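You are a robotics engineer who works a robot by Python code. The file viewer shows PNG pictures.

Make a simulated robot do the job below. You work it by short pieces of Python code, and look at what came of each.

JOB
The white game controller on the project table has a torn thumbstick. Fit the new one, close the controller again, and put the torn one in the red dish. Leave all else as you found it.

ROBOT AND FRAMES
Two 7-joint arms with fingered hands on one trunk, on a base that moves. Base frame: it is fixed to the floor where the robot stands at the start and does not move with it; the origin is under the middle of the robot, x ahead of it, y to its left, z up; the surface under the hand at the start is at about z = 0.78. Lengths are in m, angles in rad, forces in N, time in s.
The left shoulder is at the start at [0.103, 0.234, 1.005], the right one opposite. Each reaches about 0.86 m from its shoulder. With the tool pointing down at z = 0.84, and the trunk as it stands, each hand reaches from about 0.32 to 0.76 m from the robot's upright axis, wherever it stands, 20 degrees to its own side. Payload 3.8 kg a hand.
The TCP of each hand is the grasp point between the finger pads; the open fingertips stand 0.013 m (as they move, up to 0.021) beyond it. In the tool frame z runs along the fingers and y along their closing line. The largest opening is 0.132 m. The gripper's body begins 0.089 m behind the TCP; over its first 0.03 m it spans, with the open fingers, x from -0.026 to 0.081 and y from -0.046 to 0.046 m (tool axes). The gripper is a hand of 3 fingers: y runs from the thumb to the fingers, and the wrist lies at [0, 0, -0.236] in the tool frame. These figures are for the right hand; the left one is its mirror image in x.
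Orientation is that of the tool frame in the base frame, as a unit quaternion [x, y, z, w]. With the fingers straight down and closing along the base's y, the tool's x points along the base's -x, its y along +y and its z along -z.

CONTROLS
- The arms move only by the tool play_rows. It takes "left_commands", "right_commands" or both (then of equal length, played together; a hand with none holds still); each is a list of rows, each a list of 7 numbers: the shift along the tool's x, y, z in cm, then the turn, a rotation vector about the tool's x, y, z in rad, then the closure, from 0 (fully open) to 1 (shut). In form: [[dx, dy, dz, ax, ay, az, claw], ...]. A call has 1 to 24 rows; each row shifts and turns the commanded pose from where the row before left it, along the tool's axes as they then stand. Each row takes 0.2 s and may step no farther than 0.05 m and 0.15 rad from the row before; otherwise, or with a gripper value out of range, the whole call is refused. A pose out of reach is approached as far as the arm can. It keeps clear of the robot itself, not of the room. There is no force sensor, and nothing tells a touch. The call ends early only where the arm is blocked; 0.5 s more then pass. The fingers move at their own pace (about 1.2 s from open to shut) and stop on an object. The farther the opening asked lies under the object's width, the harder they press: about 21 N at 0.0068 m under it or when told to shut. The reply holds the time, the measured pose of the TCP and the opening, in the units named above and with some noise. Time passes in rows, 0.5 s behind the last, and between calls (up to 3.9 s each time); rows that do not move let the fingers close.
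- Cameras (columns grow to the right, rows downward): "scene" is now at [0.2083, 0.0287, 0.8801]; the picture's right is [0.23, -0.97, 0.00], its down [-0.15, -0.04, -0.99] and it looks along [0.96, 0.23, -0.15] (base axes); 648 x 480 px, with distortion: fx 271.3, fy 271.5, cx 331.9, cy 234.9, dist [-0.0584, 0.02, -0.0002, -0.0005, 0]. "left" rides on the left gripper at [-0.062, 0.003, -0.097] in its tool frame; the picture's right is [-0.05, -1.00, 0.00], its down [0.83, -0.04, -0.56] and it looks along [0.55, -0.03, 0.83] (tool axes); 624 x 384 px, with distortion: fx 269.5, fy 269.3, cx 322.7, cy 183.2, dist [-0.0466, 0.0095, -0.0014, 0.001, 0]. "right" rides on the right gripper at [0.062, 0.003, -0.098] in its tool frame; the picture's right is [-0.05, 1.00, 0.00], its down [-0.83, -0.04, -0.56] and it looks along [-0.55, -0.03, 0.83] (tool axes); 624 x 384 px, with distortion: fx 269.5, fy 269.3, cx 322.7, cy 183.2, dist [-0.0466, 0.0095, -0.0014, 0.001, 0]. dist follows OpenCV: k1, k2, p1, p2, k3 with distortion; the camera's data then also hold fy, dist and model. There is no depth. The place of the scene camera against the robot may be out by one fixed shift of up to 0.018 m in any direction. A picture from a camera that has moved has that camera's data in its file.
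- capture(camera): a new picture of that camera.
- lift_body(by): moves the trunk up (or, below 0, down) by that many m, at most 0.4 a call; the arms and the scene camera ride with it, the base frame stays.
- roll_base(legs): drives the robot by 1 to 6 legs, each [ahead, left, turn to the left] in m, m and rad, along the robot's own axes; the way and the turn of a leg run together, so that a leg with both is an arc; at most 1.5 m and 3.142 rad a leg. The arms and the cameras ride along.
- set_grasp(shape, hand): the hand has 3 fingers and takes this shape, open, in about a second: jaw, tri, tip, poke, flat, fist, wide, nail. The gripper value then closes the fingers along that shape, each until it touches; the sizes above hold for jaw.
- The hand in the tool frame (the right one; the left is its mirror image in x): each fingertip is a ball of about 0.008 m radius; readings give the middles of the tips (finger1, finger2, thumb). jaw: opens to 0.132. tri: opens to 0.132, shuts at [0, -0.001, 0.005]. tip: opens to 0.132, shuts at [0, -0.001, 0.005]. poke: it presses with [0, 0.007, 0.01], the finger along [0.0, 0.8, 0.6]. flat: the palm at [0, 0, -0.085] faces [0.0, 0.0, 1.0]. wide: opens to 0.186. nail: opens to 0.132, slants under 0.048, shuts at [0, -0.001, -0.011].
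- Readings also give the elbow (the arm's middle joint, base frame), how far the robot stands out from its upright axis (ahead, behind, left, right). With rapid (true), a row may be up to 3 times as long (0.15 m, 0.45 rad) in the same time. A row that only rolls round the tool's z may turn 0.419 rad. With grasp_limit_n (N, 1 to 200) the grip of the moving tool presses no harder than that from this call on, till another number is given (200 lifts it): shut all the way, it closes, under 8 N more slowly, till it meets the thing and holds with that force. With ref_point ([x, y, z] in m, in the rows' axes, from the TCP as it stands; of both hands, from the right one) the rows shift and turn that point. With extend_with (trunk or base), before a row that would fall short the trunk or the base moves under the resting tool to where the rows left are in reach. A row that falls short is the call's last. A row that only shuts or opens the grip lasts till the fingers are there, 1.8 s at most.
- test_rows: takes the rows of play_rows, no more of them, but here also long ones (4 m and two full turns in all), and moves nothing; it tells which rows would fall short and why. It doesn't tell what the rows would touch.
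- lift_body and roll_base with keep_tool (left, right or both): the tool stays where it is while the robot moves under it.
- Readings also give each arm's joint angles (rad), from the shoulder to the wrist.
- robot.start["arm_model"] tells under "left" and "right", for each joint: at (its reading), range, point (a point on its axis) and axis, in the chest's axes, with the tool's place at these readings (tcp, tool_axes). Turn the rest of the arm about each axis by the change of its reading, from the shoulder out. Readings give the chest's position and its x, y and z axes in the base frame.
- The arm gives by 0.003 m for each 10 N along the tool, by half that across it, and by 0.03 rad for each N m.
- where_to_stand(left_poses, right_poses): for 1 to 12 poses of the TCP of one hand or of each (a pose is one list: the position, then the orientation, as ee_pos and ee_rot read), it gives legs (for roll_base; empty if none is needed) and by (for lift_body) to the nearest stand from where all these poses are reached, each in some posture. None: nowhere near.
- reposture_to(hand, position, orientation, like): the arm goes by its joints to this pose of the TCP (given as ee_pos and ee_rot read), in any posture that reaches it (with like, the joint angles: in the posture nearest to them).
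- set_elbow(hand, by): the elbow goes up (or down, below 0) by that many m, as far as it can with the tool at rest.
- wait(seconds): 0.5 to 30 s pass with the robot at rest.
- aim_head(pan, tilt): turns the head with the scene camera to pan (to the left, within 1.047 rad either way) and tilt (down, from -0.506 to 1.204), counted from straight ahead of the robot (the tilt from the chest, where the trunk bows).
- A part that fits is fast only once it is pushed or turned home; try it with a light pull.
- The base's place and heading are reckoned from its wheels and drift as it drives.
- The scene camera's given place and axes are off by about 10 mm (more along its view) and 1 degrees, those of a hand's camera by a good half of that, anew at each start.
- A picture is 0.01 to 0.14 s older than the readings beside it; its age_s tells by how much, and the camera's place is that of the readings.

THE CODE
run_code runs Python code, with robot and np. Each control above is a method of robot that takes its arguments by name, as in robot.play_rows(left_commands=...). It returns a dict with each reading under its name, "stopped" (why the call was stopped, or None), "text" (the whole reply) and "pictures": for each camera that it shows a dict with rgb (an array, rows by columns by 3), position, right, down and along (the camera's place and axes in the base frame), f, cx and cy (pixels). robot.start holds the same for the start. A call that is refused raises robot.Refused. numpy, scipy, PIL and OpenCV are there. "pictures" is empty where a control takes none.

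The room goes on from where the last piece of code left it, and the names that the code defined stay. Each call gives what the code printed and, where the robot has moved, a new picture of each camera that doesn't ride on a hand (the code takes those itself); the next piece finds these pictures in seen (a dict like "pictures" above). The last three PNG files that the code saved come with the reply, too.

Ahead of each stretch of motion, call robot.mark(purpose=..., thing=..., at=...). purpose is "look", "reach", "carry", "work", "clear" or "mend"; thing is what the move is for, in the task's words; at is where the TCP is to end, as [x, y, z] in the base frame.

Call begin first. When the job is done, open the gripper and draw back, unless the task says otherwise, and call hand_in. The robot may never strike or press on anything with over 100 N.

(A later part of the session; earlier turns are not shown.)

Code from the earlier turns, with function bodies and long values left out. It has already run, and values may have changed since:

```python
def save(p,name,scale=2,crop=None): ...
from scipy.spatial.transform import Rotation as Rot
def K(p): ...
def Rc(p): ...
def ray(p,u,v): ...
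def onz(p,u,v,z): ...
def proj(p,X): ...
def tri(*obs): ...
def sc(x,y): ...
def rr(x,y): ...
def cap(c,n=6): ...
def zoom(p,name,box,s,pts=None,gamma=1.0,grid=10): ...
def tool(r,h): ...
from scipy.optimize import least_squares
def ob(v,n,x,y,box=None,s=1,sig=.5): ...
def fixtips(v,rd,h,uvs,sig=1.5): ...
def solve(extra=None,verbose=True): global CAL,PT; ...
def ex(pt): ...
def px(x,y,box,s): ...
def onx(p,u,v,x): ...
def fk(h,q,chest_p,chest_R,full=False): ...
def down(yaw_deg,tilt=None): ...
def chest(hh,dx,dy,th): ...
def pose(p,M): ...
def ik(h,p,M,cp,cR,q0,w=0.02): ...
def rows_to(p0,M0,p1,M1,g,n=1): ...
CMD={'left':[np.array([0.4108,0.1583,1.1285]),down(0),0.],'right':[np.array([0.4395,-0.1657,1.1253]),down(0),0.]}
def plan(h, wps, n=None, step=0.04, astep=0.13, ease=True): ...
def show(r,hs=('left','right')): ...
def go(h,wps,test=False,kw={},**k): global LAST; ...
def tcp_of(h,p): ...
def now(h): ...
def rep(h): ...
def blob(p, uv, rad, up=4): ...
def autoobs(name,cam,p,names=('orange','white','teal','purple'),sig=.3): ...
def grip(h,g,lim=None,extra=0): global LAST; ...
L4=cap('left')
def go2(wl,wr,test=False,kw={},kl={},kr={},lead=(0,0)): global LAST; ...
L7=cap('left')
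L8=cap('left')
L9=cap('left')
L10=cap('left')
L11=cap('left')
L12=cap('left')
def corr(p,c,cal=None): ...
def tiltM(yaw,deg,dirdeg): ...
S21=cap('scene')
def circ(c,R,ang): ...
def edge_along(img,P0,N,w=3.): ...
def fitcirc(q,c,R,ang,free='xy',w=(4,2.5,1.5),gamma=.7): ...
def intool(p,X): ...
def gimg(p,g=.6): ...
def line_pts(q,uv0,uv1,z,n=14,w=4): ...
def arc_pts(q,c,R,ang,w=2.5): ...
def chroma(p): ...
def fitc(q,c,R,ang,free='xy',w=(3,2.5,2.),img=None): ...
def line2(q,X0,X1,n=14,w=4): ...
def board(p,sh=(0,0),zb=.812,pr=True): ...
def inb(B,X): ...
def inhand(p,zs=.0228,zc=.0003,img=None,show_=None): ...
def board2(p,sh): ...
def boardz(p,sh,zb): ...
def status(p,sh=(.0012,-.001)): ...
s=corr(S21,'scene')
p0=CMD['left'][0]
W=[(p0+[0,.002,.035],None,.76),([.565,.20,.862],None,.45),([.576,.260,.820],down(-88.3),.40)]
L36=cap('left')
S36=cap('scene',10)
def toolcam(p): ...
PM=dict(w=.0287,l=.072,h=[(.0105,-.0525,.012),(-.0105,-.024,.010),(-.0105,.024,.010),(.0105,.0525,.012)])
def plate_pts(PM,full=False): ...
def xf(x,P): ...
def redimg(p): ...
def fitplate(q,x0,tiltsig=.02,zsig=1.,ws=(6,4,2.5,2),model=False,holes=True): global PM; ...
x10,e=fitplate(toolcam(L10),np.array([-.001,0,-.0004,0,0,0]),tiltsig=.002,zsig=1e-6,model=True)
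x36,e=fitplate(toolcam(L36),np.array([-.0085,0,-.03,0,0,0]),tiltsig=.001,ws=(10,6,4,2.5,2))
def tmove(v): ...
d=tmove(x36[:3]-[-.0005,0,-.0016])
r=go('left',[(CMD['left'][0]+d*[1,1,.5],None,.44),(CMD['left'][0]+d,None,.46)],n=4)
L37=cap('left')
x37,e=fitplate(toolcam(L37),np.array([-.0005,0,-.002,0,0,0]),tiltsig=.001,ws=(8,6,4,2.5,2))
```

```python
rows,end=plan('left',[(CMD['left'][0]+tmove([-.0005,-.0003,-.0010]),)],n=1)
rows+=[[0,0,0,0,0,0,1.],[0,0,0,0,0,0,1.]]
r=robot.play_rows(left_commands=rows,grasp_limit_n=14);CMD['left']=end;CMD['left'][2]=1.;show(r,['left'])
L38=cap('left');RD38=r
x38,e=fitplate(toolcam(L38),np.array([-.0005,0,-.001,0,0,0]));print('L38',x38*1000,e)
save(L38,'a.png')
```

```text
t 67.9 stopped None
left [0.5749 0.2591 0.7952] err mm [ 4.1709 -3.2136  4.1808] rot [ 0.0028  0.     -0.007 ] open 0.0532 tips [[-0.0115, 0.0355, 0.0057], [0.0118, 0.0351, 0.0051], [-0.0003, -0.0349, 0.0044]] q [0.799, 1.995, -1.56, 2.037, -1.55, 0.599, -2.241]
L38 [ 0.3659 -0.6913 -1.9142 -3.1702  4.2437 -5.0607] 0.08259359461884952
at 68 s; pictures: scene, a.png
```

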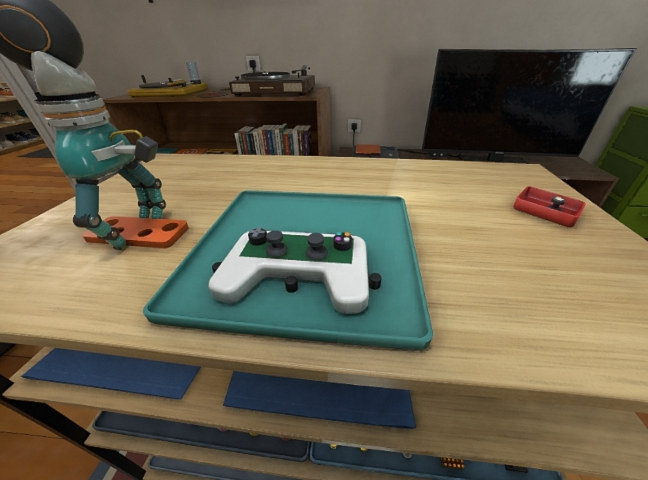

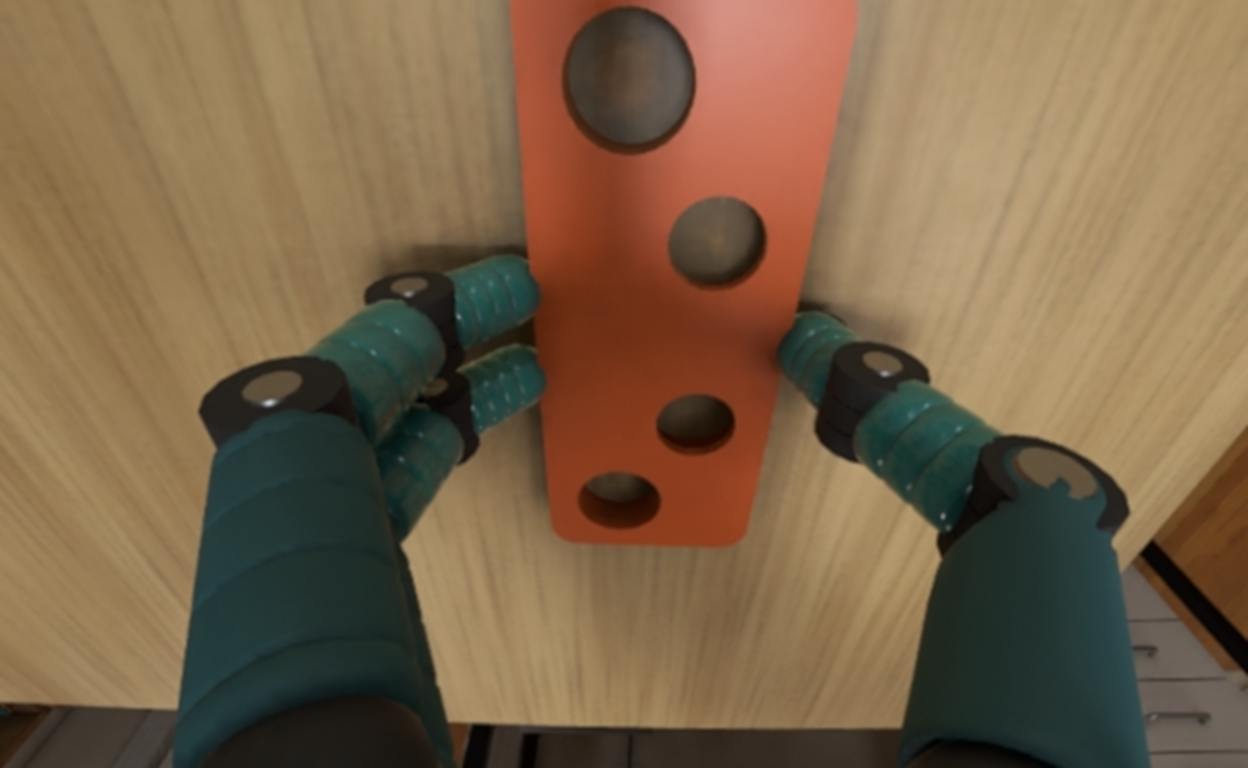

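```python
robot.mark(purpose="carry",thing="faceplate of the white game controller",at=[.537,-.012,.826])
r=go('left',[(CMD['left'][0]+[0,0,.015],)],n=3,ease=False)
L39=cap('left');RD39=r
x39,e=fitplate(toolcam(L39),x38);print('L39',x39*1000,e)
save(L39,'a.png')
```

```text
3 rows
t 68.8 stopped None
left [0.5735 0.2591 0.8088] err mm [ 2.7709 -3.2136  2.7808] rot [ 0.0043 -0.0014 -0.007 ] open 0.053 tips [[-0.0115, 0.0355, 0.0057], [0.0116, 0.0334, 0.0045], [-0.0003, -0.0349, 0.0044]] q [0.808, 2.033, -1.545, 2.059, -1.518, 0.62, -2.265]
L39 [ 0.3203 -0.6543 -1.8906 -3.4266  7.7127 -4.7408] 0.11397587762808073
at 69 s; pictures: scene, a.png
```

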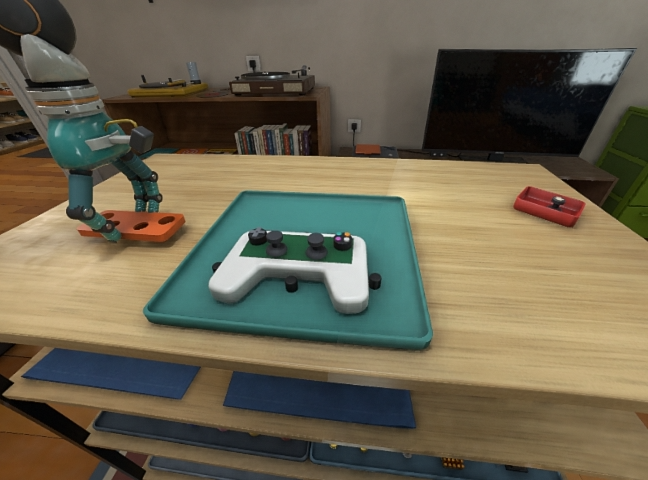

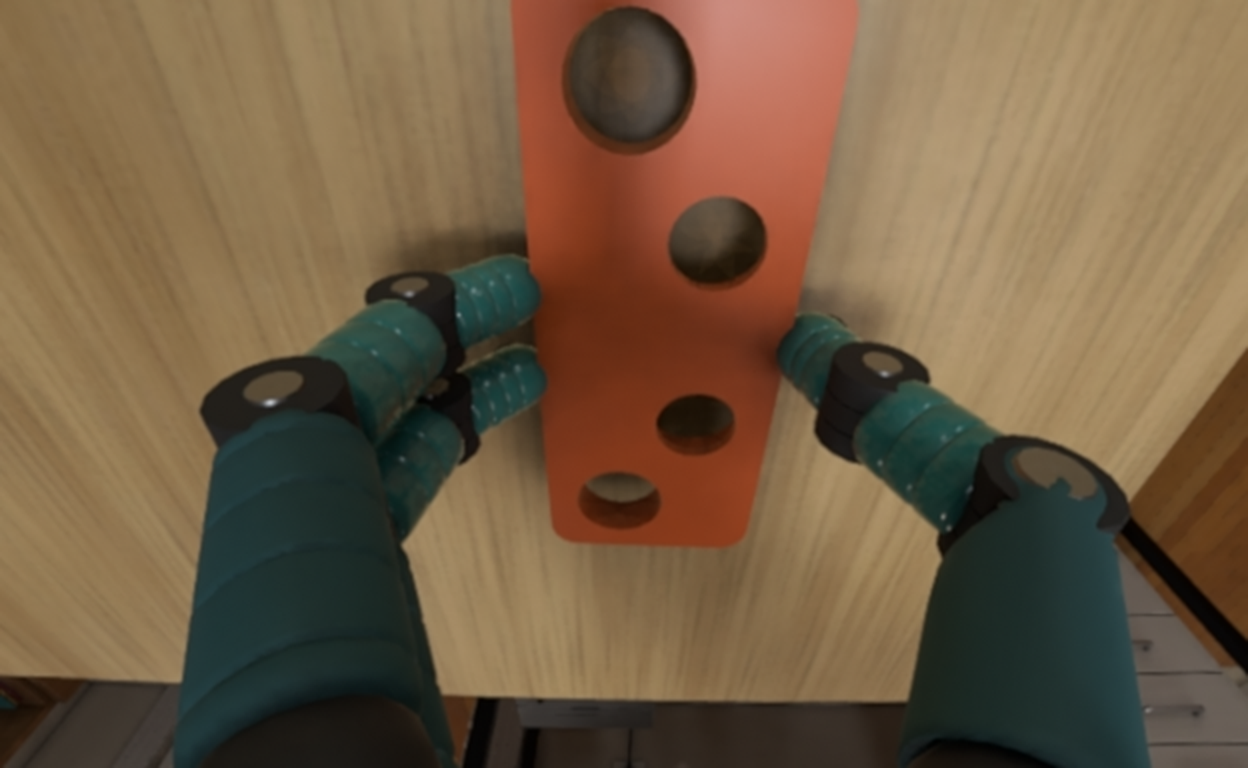

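```python
p0=CMD['left'][0]
W=[([.567,.235,.855],),([.542,.05,.880],down(-87.9)),([.535,-.007,.868],down(-87.85)),([.535,-.007,.854],)]
go('left',W,test=True,step=.035)
r=go('left',W,step=.035);rep('left')
L40=cap('left');S40=cap('scene',10);RD40=r
x40,e=fitplate(toolcam(L40),x39);print('L40',x40*1000,e)
zoom(L40,'a.png',(240,0,440,290),4,gamma=.6);zoom(S40,'b.png',(210,185,390,295),7,gamma=.7);zoom(L9,'c.png',(240,0,440,290),4,gamma=.6)
```

```text
11 every row is in reach
left fingertips at the last pose, as now bent (base frame): [[0.572, -0.02, 0.852], [0.57, 0.003, 0.852], [0.502, -0.011, 0.853]]
11 rows
t 72.0 stopped None
left [ 0.5377 -0.0109  0.8562] err mm [ 2.7 -3.9  2.2] rot [-0.0042 -0.0015 -0.0036] open 0.0529 tips [[-0.0115, 0.0355, 0.0057], [0.0116, 0.0334, 0.0045], [-0.0003, -0.0349, 0.0044]] q [1.126, 1.492, -1.229, 2.246, -1.749, 1.26, -1.415]
left true tcp [ 0.537  -0.0113  0.8566] minus cmd mm [ 2.006  -4.2766  2.6356] rot [-0.0025 -0.0039 -0.0056]
L40 [ 0.329  -0.7646 -1.7685 -7.3313  2.0938 -4.3955] 0.19430215822229902
at 72 s; pictures: scene, a.png, b.png, c.png
```

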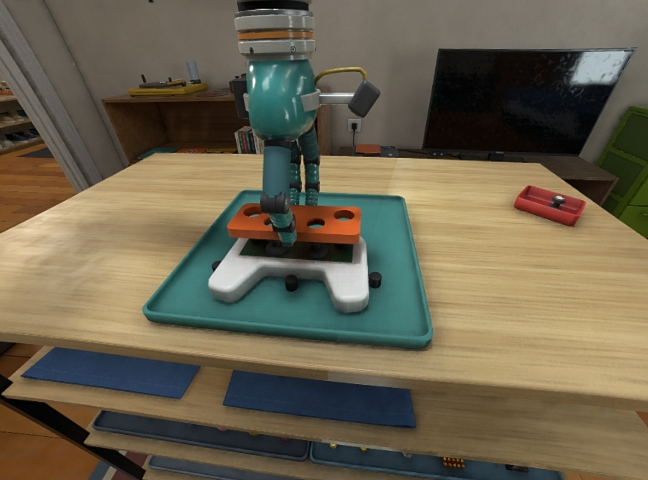

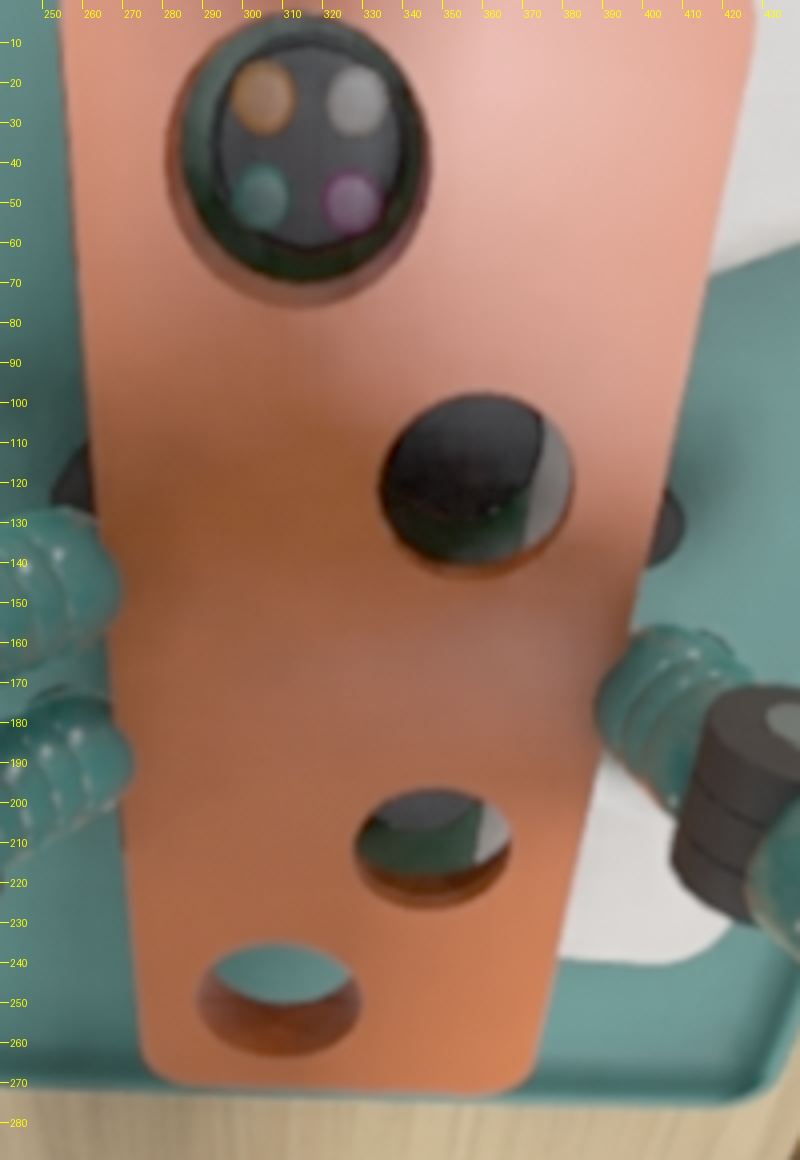

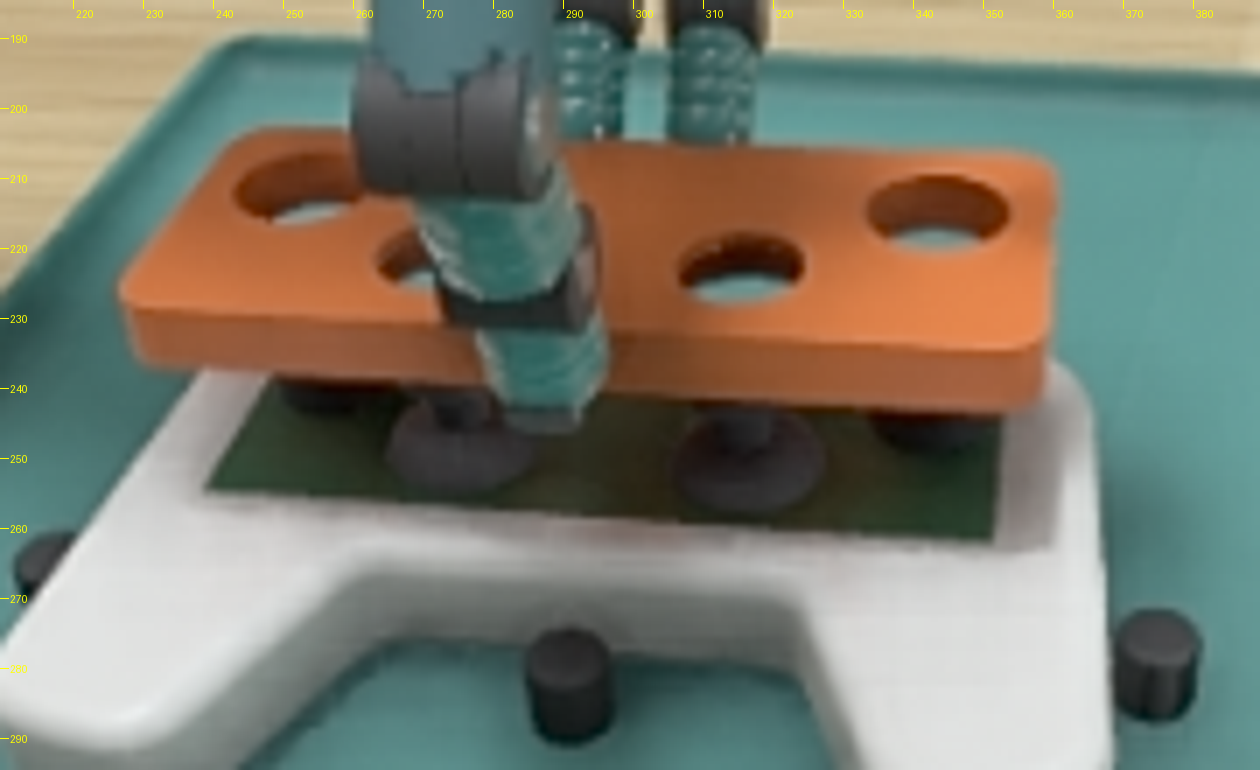

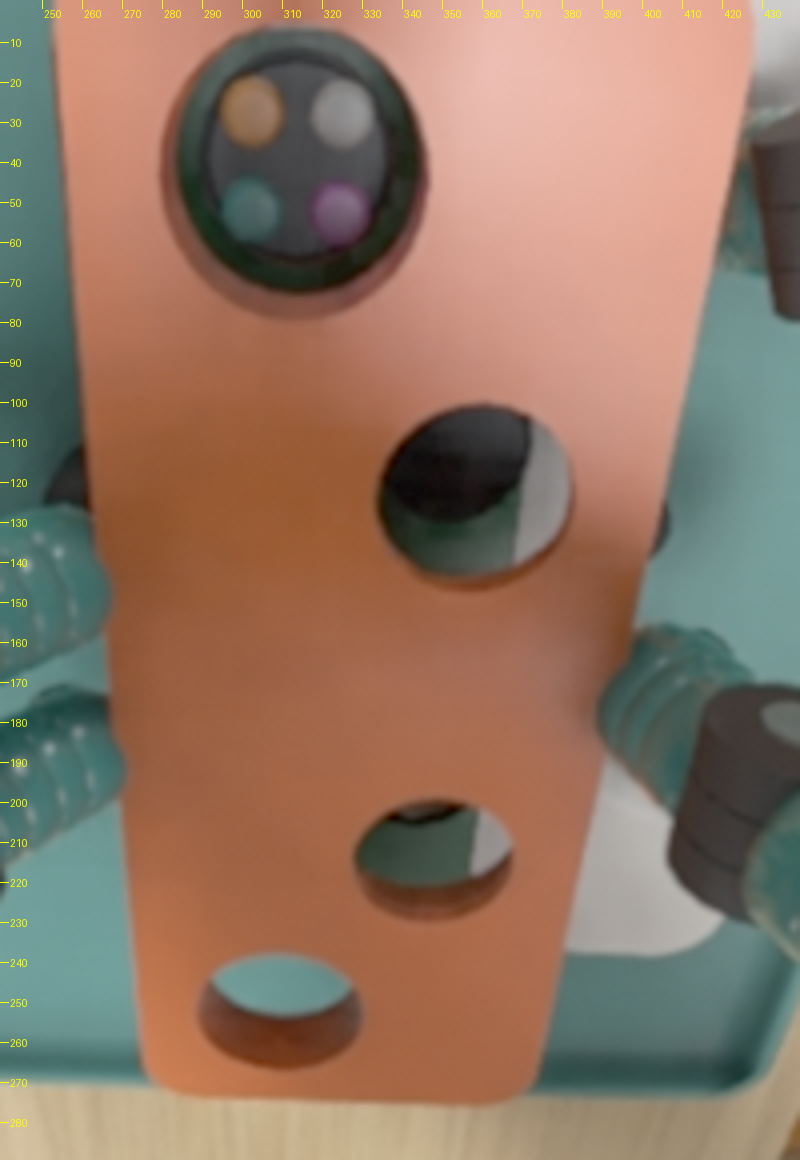

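```python
def plate_align(p,x0,seeds,pcb=None,zt=None):
    q=toolcam(p);x,e=fitplate(q,x0);t,M=tcp_of('left',p);zt=t[2] if zt is None else zt
    A=np.array([[0,1,0],[1,0,0],[0,0,-1.]])@M.T;up=A@[0,0,1.]
    def hit(u,v,z):
        o,d=ray(q,u,v);return o+d*((z-zt)-o@up)/(d@up)
    Rp_=Rot.from_rotvec(x[3:]).as_matrix()
    def inpl(X):  # straight up onto the plate's top, in plate axes
        n=Rp_[:,2];Y=X+up*((x[:3]-X)@n)/(up@n);return (Y-x[:3])@Rp_
    rad=.0034*269/((hit(*seeds[0],.8256)-q['position'])@q['along']);bs=[]
    for s_ in seeds:
        c,_=blob(p,np.array(s_,float),rad);c,_=blob(p,c,rad);bs.append(inpl(hit(*c,.8256)))
    bs=np.array(bs);out=dict(x=x,btn=bs.mean(0)[:2]*1000,side=np.mean([np.linalg.norm(bs[i]-bs[j]) for i,j in[(0,1),(1,3),(3,2),(2,0)]])*1000,tilt=(Rp_.T@up)[:2]*1000)
    if pcb:
        pts=[]
        for a,b in pcb:
            P0=np.linspace(a,b,6);N=np.tile([1.,0],(6,1));E,_=edge_along(np.asarray(p['rgb'],float),P0,N,3);pts.append(np.mean([inpl(hit(*e_,.812)) for e_ in E],0)[:2]*1000)
        out['pcb']=np.array(pts);out['yaw_deg']=-np.degrees(np.arctan2(pts[1][0]-pts[0][0],pts[1][1]-pts[0][1]))
    return out
def pr(o): print({k:(np.round(v,2) if k!='x' else np.round(v*1000,2)) for k,v in o.items()})
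pr(plate_align(L7,x10,[(300.5,29),(330,29.5),(300.5,60.5),(329,62)]))
pr(plate_align(L4,x10,[(301.5,29),(331.5,29.5),(301,60.5),(329.5,62)]))
pr(plate_align(L9,x10,[(302.5,27),(325,27.5),(302,51.5),(324.5,52.5)],[((369.5,125),(368.5,136)),((358.3,206),(357.5,214))]))
pr(plate_align(L40,x39,[(305,23.5),(328.5,24),(304.5,48.5),(327.5,49.5)],[((371,126),(370.3,134)),((359.3,204),(358.5,212))]))
```

```text
{'x': array([-0.32,  0.07, -0.24, -1.69,  0.58, -0.71]), 'btn': array([  8.96, -52.48]), 'side': np.float64(9.97), 'tilt': array([ 2.4, -1.9])}
{'x': array([-0.63,  0.07,  0.08, -0.67, -0.01, -0.33]), 'btn': array([  8.93, -52.51]), 'side': np.float64(9.97), 'tilt': array([ 0.53, -0.17])}
{'x': array([ 0.34, -0.01, -0.33, -5.44,  1.84,  0.32]), 'btn': array([  9.45, -51.24]), 'side': np.float64(9.84), 'tilt': array([-0.92, -4.88]), 'pcb': array([[-23.87,  -3.08],
       [-24.04,  57.12]]), 'yaw_deg': np.float64(0.15)}
{'x': array([ 0.33, -0.76, -1.77, -7.33,  2.09, -4.4 ]), 'btn': array([  8.35, -51.85]), 'side': np.float64(9.78), 'tilt': array([ 1.71, -9.94]), 'pcb': array([[-24.69,  -3.54],
       [-24.51,  54.47]]), 'yaw_deg': np.float64(-0.18)}
at 72 s; pictures: none, as the robot has not moved
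```

```python
robot.mark(purpose="work",thing="faceplate of the white game controller (close it)",at=[.537,-.011,.825])
p0=CMD['left'][0]+tmove([-.00065,.0006,0]);Mn=Rot.from_rotvec([.005,0,0]).as_matrix()@CMD['left'][1]
r=go('left',[(p0+[0,0,-.003],Mn),(p0+[0,0,-.015],)],n=6,ease=False);rep('left')
L41=cap('left');S41=cap('scene',10);RD41=r
zoom(L41,'a.png',(240,0,440,290),4,gamma=.6);zoom(S41,'b.png',(210,185,390,295),7,gamma=.7)
```

```text
6 rows
t 73.5 stopped None
left [ 0.5354 -0.0093  0.8407] err mm [ 1.0721 -2.8752  1.7   ] rot [ 0.0007 -0.0027 -0.0064] open 0.0529 tips [[-0.0115, 0.0355, 0.0057], [0.0116, 0.0334, 0.0045], [-0.0003, -0.0349, 0.0044]] q [1.105, 1.468, -1.244, 2.232, -1.784, 1.251, -1.408]
left true tcp [ 0.5358 -0.0101  0.8429] minus cmd mm [ 1.4781 -3.7181  3.868 ] rot [ 0.0011 -0.0016 -0.0042]
at 74 s; pictures: scene, a.png, b.png
```

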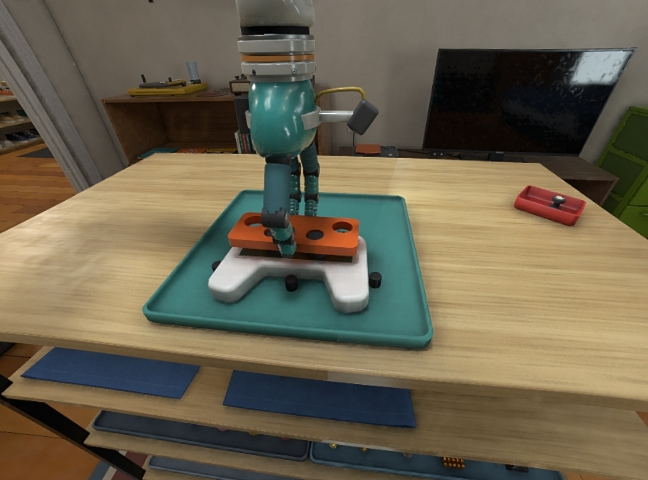

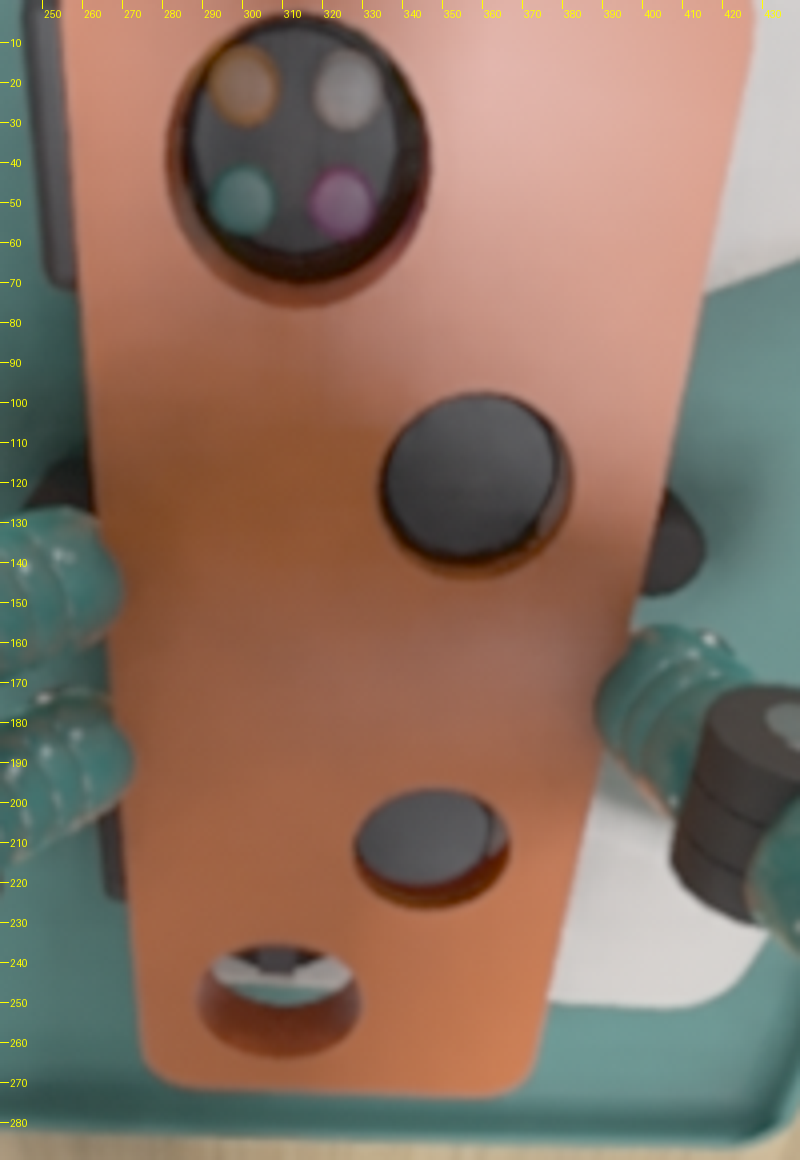

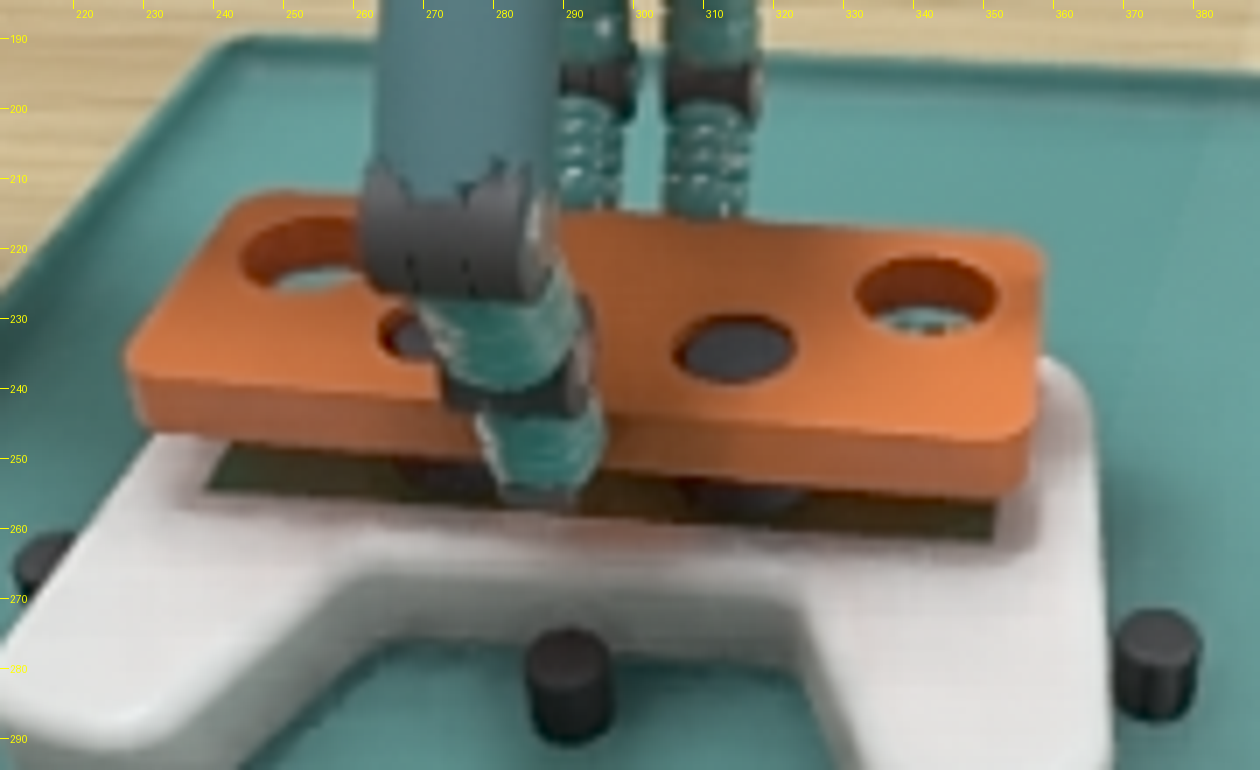

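```python
o=plate_align(L41,x39,[(300,20.5),(326.3,21.5),(299.7,49),(325,50)],zt=.8420);pr(o)
```

```text
{'x': array([ 0.36, -0.74, -1.82, -0.91,  3.  , -5.17]), 'btn': array([  9.52, -53.04]), 'side': np.float64(9.68), 'tilt': array([-1.21,  5.14])}
at 74 s; pictures: none, as the robot has not moved
```

```python
p0=CMD['left'][0]+tmove([.0004,-.0004,0])
r=go('left',[(p0+[0,0,-.002],),(p0+[0,0,-.014],)],n=6,ease=False);rep('left')
L42=cap('left');S42=cap('scene',10);RD42=r
x42,e=fitplate(toolcam(L42),x39);print(x42*1000,e)
zoom(L42,'a.png',(240,0,440,290),4,gamma=.6);zoom(S42,'b.png',(210,185,390,295),7,gamma=.7)
```

```text
6 rows
t 75.2 stopped None
left [ 0.5371 -0.0102  0.8272] err mm [ 2.3573 -3.3905  2.2019] rot [ 0.0007 -0.0027 -0.0008] open 0.0531 tips [[-0.0124, 0.0336, 0.0052], [0.0116, 0.0334, 0.0045], [-0.0003, -0.0349, 0.0044]] q [1.08, 1.449, -1.257, 2.213, -1.817, 1.234, -1.405]
left true tcp [ 0.5355 -0.0106  0.8293] minus cmd mm [ 0.7598 -3.8209  4.259 ] rot [-0.0008 -0.001  -0.0036]
[ 0.288  -0.6789 -1.2053 15.1918  7.7925 -6.4046] 0.19408547796120018
at 75 s; pictures: scene, a.png, b.png
```

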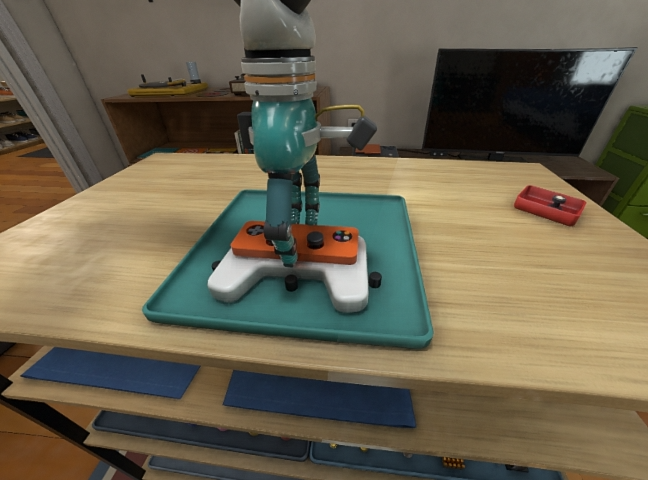

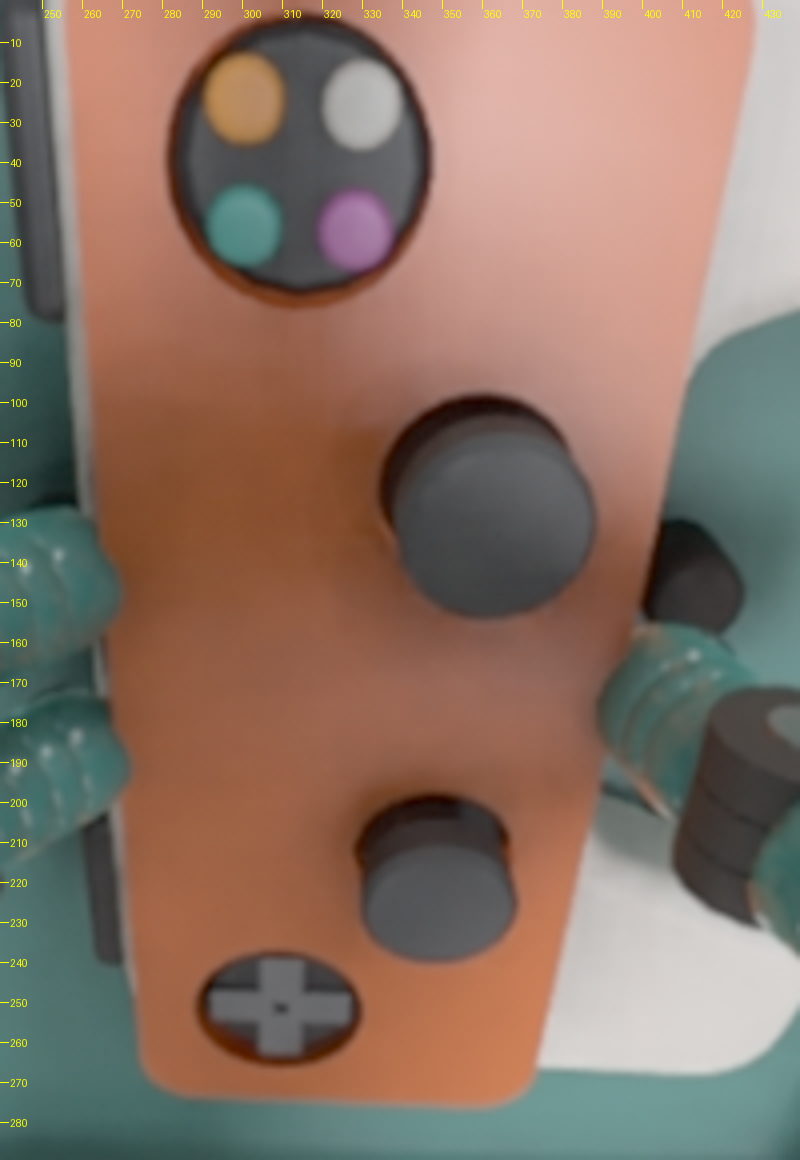

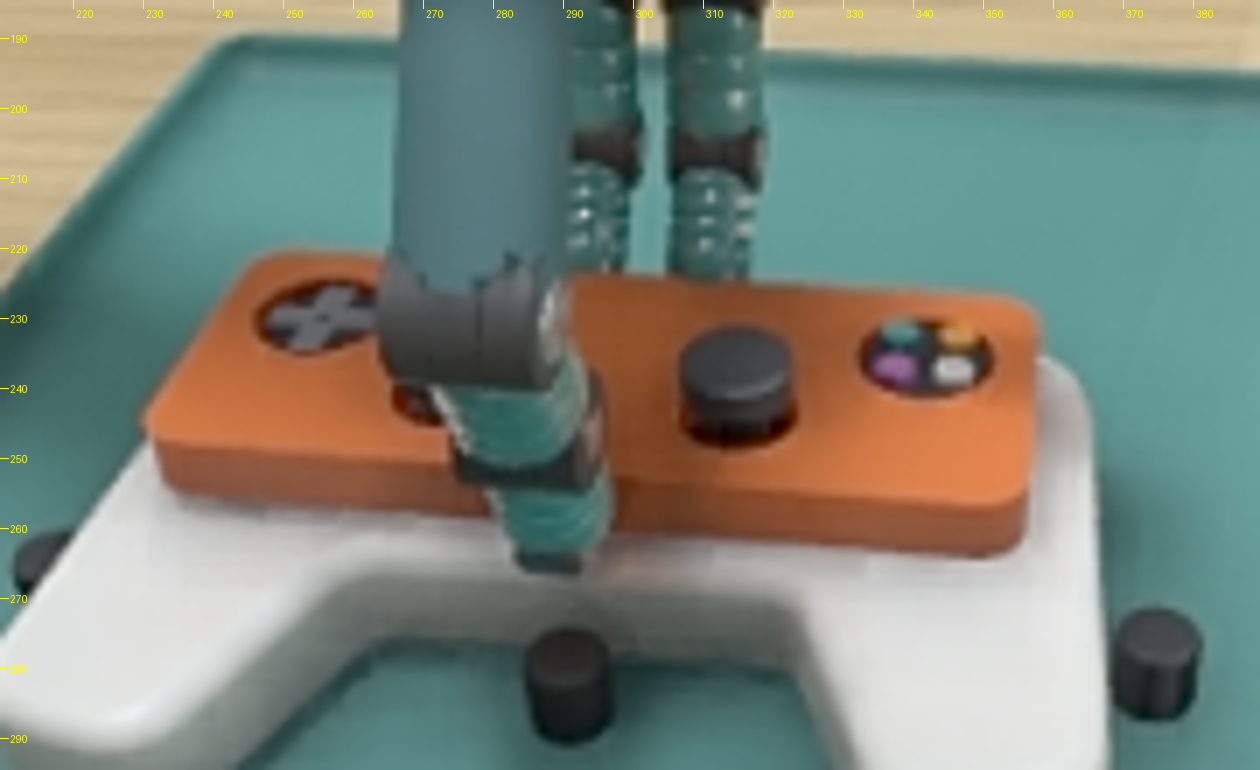

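```python
r=go('left',[(CMD['left'][0]+[0,0,-.0075],)],n=5,ease=False,kw=dict(grasp_limit_n=21));rep('left')
L43=cap('left');S43=cap('scene',10);RD43=r
x43,e=fitplate(toolcam(L43),x42);print(x43*1000,e)
zoom(L43,'a.png',(240,0,440,290),4,gamma=.6);zoom(S43,'b.png',(210,185,390,295),7,gamma=.7);zoom(L7,'c.png',(240,0,440,290),4,gamma=.6)
```

```text
5 rows
t 76.4 stopped None
left [ 0.5359 -0.0107  0.8249] err mm [ 1.1573 -3.8905  7.4019] rot [-0.0021 -0.0056 -0.0064] open 0.0525 tips [[-0.0124, 0.0336, 0.0052], [0.0116, 0.0334, 0.0045], [-0.0003, -0.0349, 0.0044]] q [1.073, 1.443, -1.258, 2.21, -1.829, 1.229, -1.403]
left true tcp [ 0.5359 -0.0112  0.8243] minus cmd mm [ 1.1078 -4.4319  6.7926] rot [-0.0029 -0.0059 -0.0029]
[ 0.4002 -0.6059 -0.0292 -2.1057  0.1555 -6.2403] 0.2118434807033402
at 76 s; pictures: scene, a.png, b.png, c.png
```

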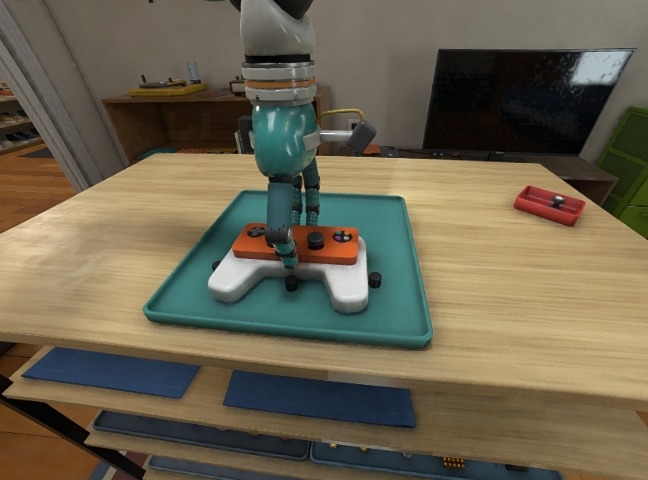

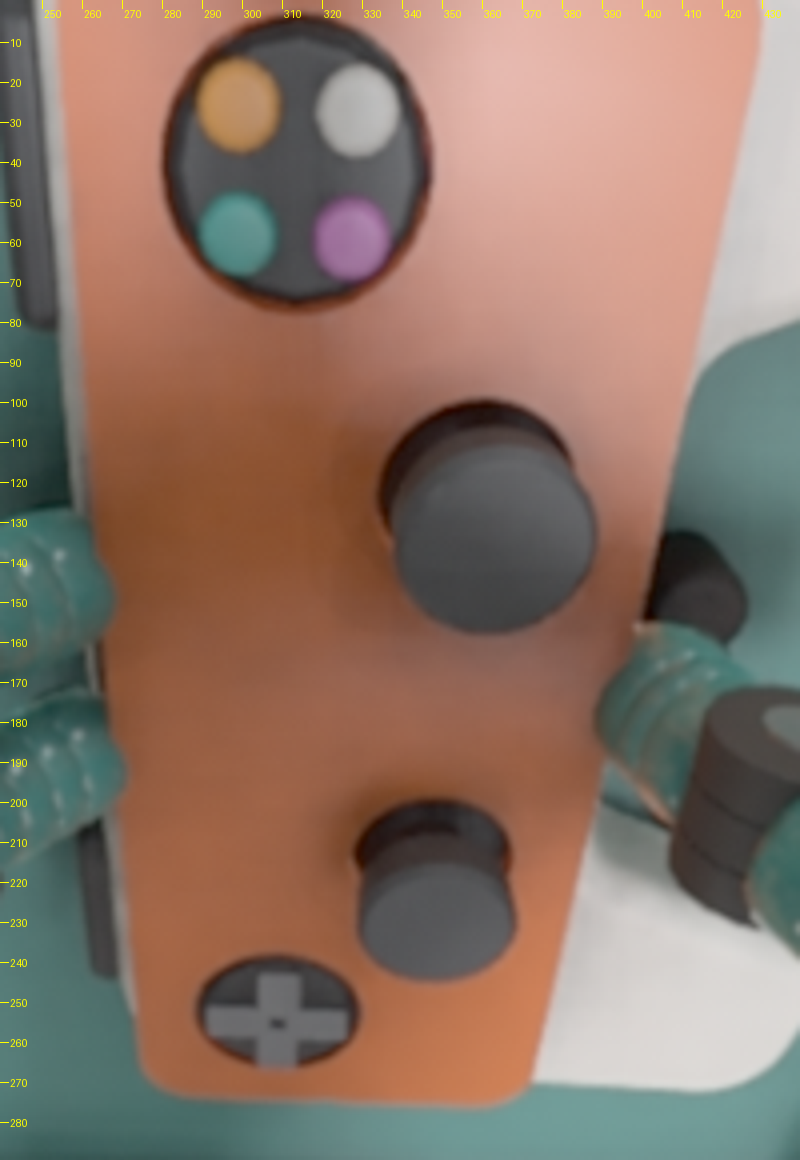

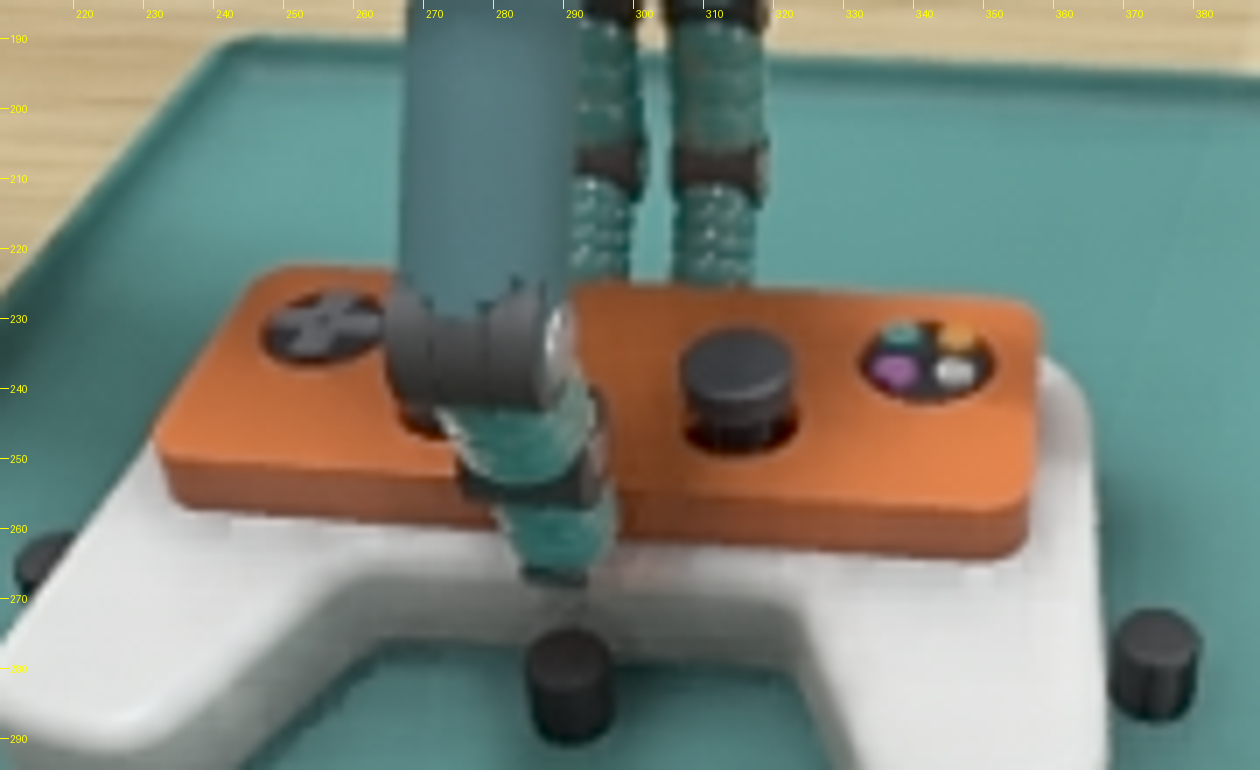

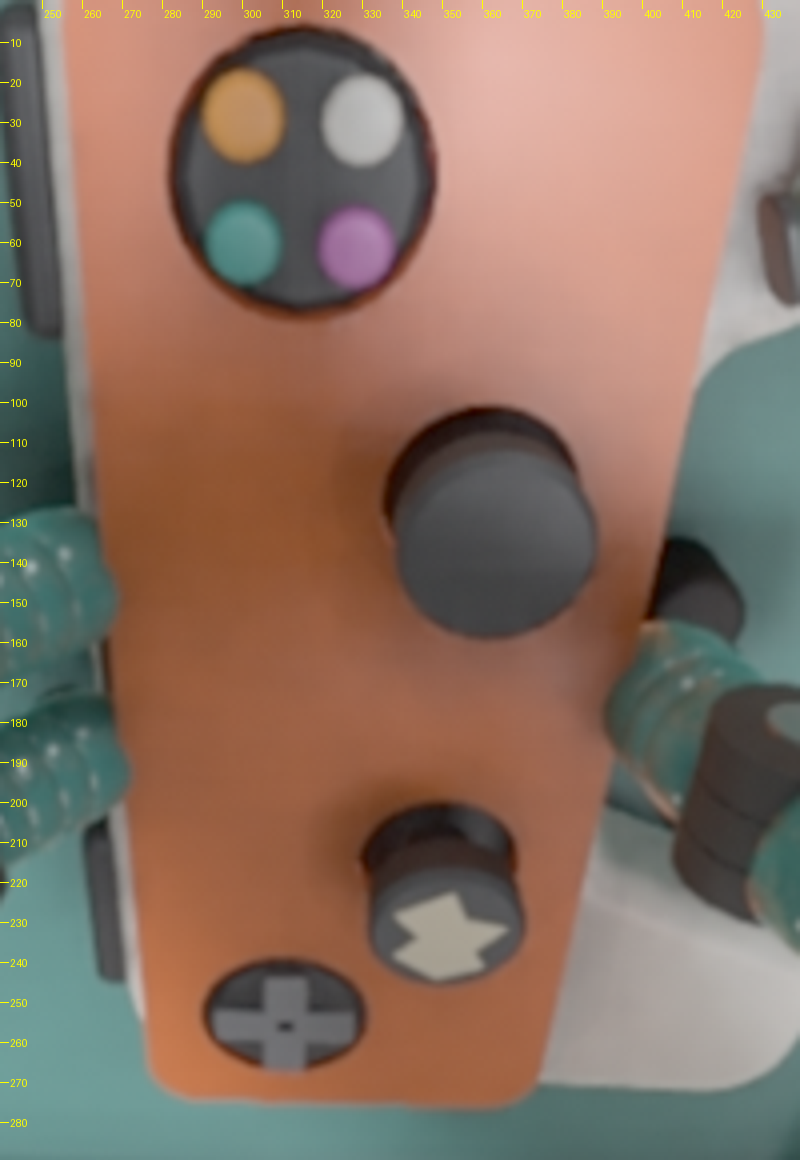

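```python
r=go('left',[(CMD['left'][0]+[0,0,.0085],)],n=3,ease=False);rep('left')
L44=cap('left');S44=cap('scene',10);RD44=r
x44,e=fitplate(toolcam(L44),x43);print(x44*1000,e)
zoom(L44,'a.png',(240,0,440,290),4,gamma=.6);zoom(S44,'b.png',(195,205,395,325),7,gamma=.7);zoom(S43,'c.png',(195,205,395,325),7,gamma=.7)
```

```text
3 rows
t 77.3 stopped None
left [ 0.5367 -0.0092  0.8278] err mm [ 1.9573 -2.3905  1.8019] rot [-0.0007 -0.0041 -0.0064] open 0.0528 tips [[-0.0124, 0.0336, 0.0052], [0.0116, 0.0334, 0.0045], [-0.0003, -0.0349, 0.0044]] q [1.08, 1.449, -1.253, 2.215, -1.817, 1.236, -1.405]
left true tcp [ 0.5365 -0.011   0.8283] minus cmd mm [ 1.7092 -4.2098  2.2592] rot [-0.0007 -0.002  -0.0045]
[ 0.3064 -0.625  -1.3422  8.05   -1.5965 -6.8304] 0.20966242160637788
at 77 s; pictures: scene, a.png, b.png, c.png
```

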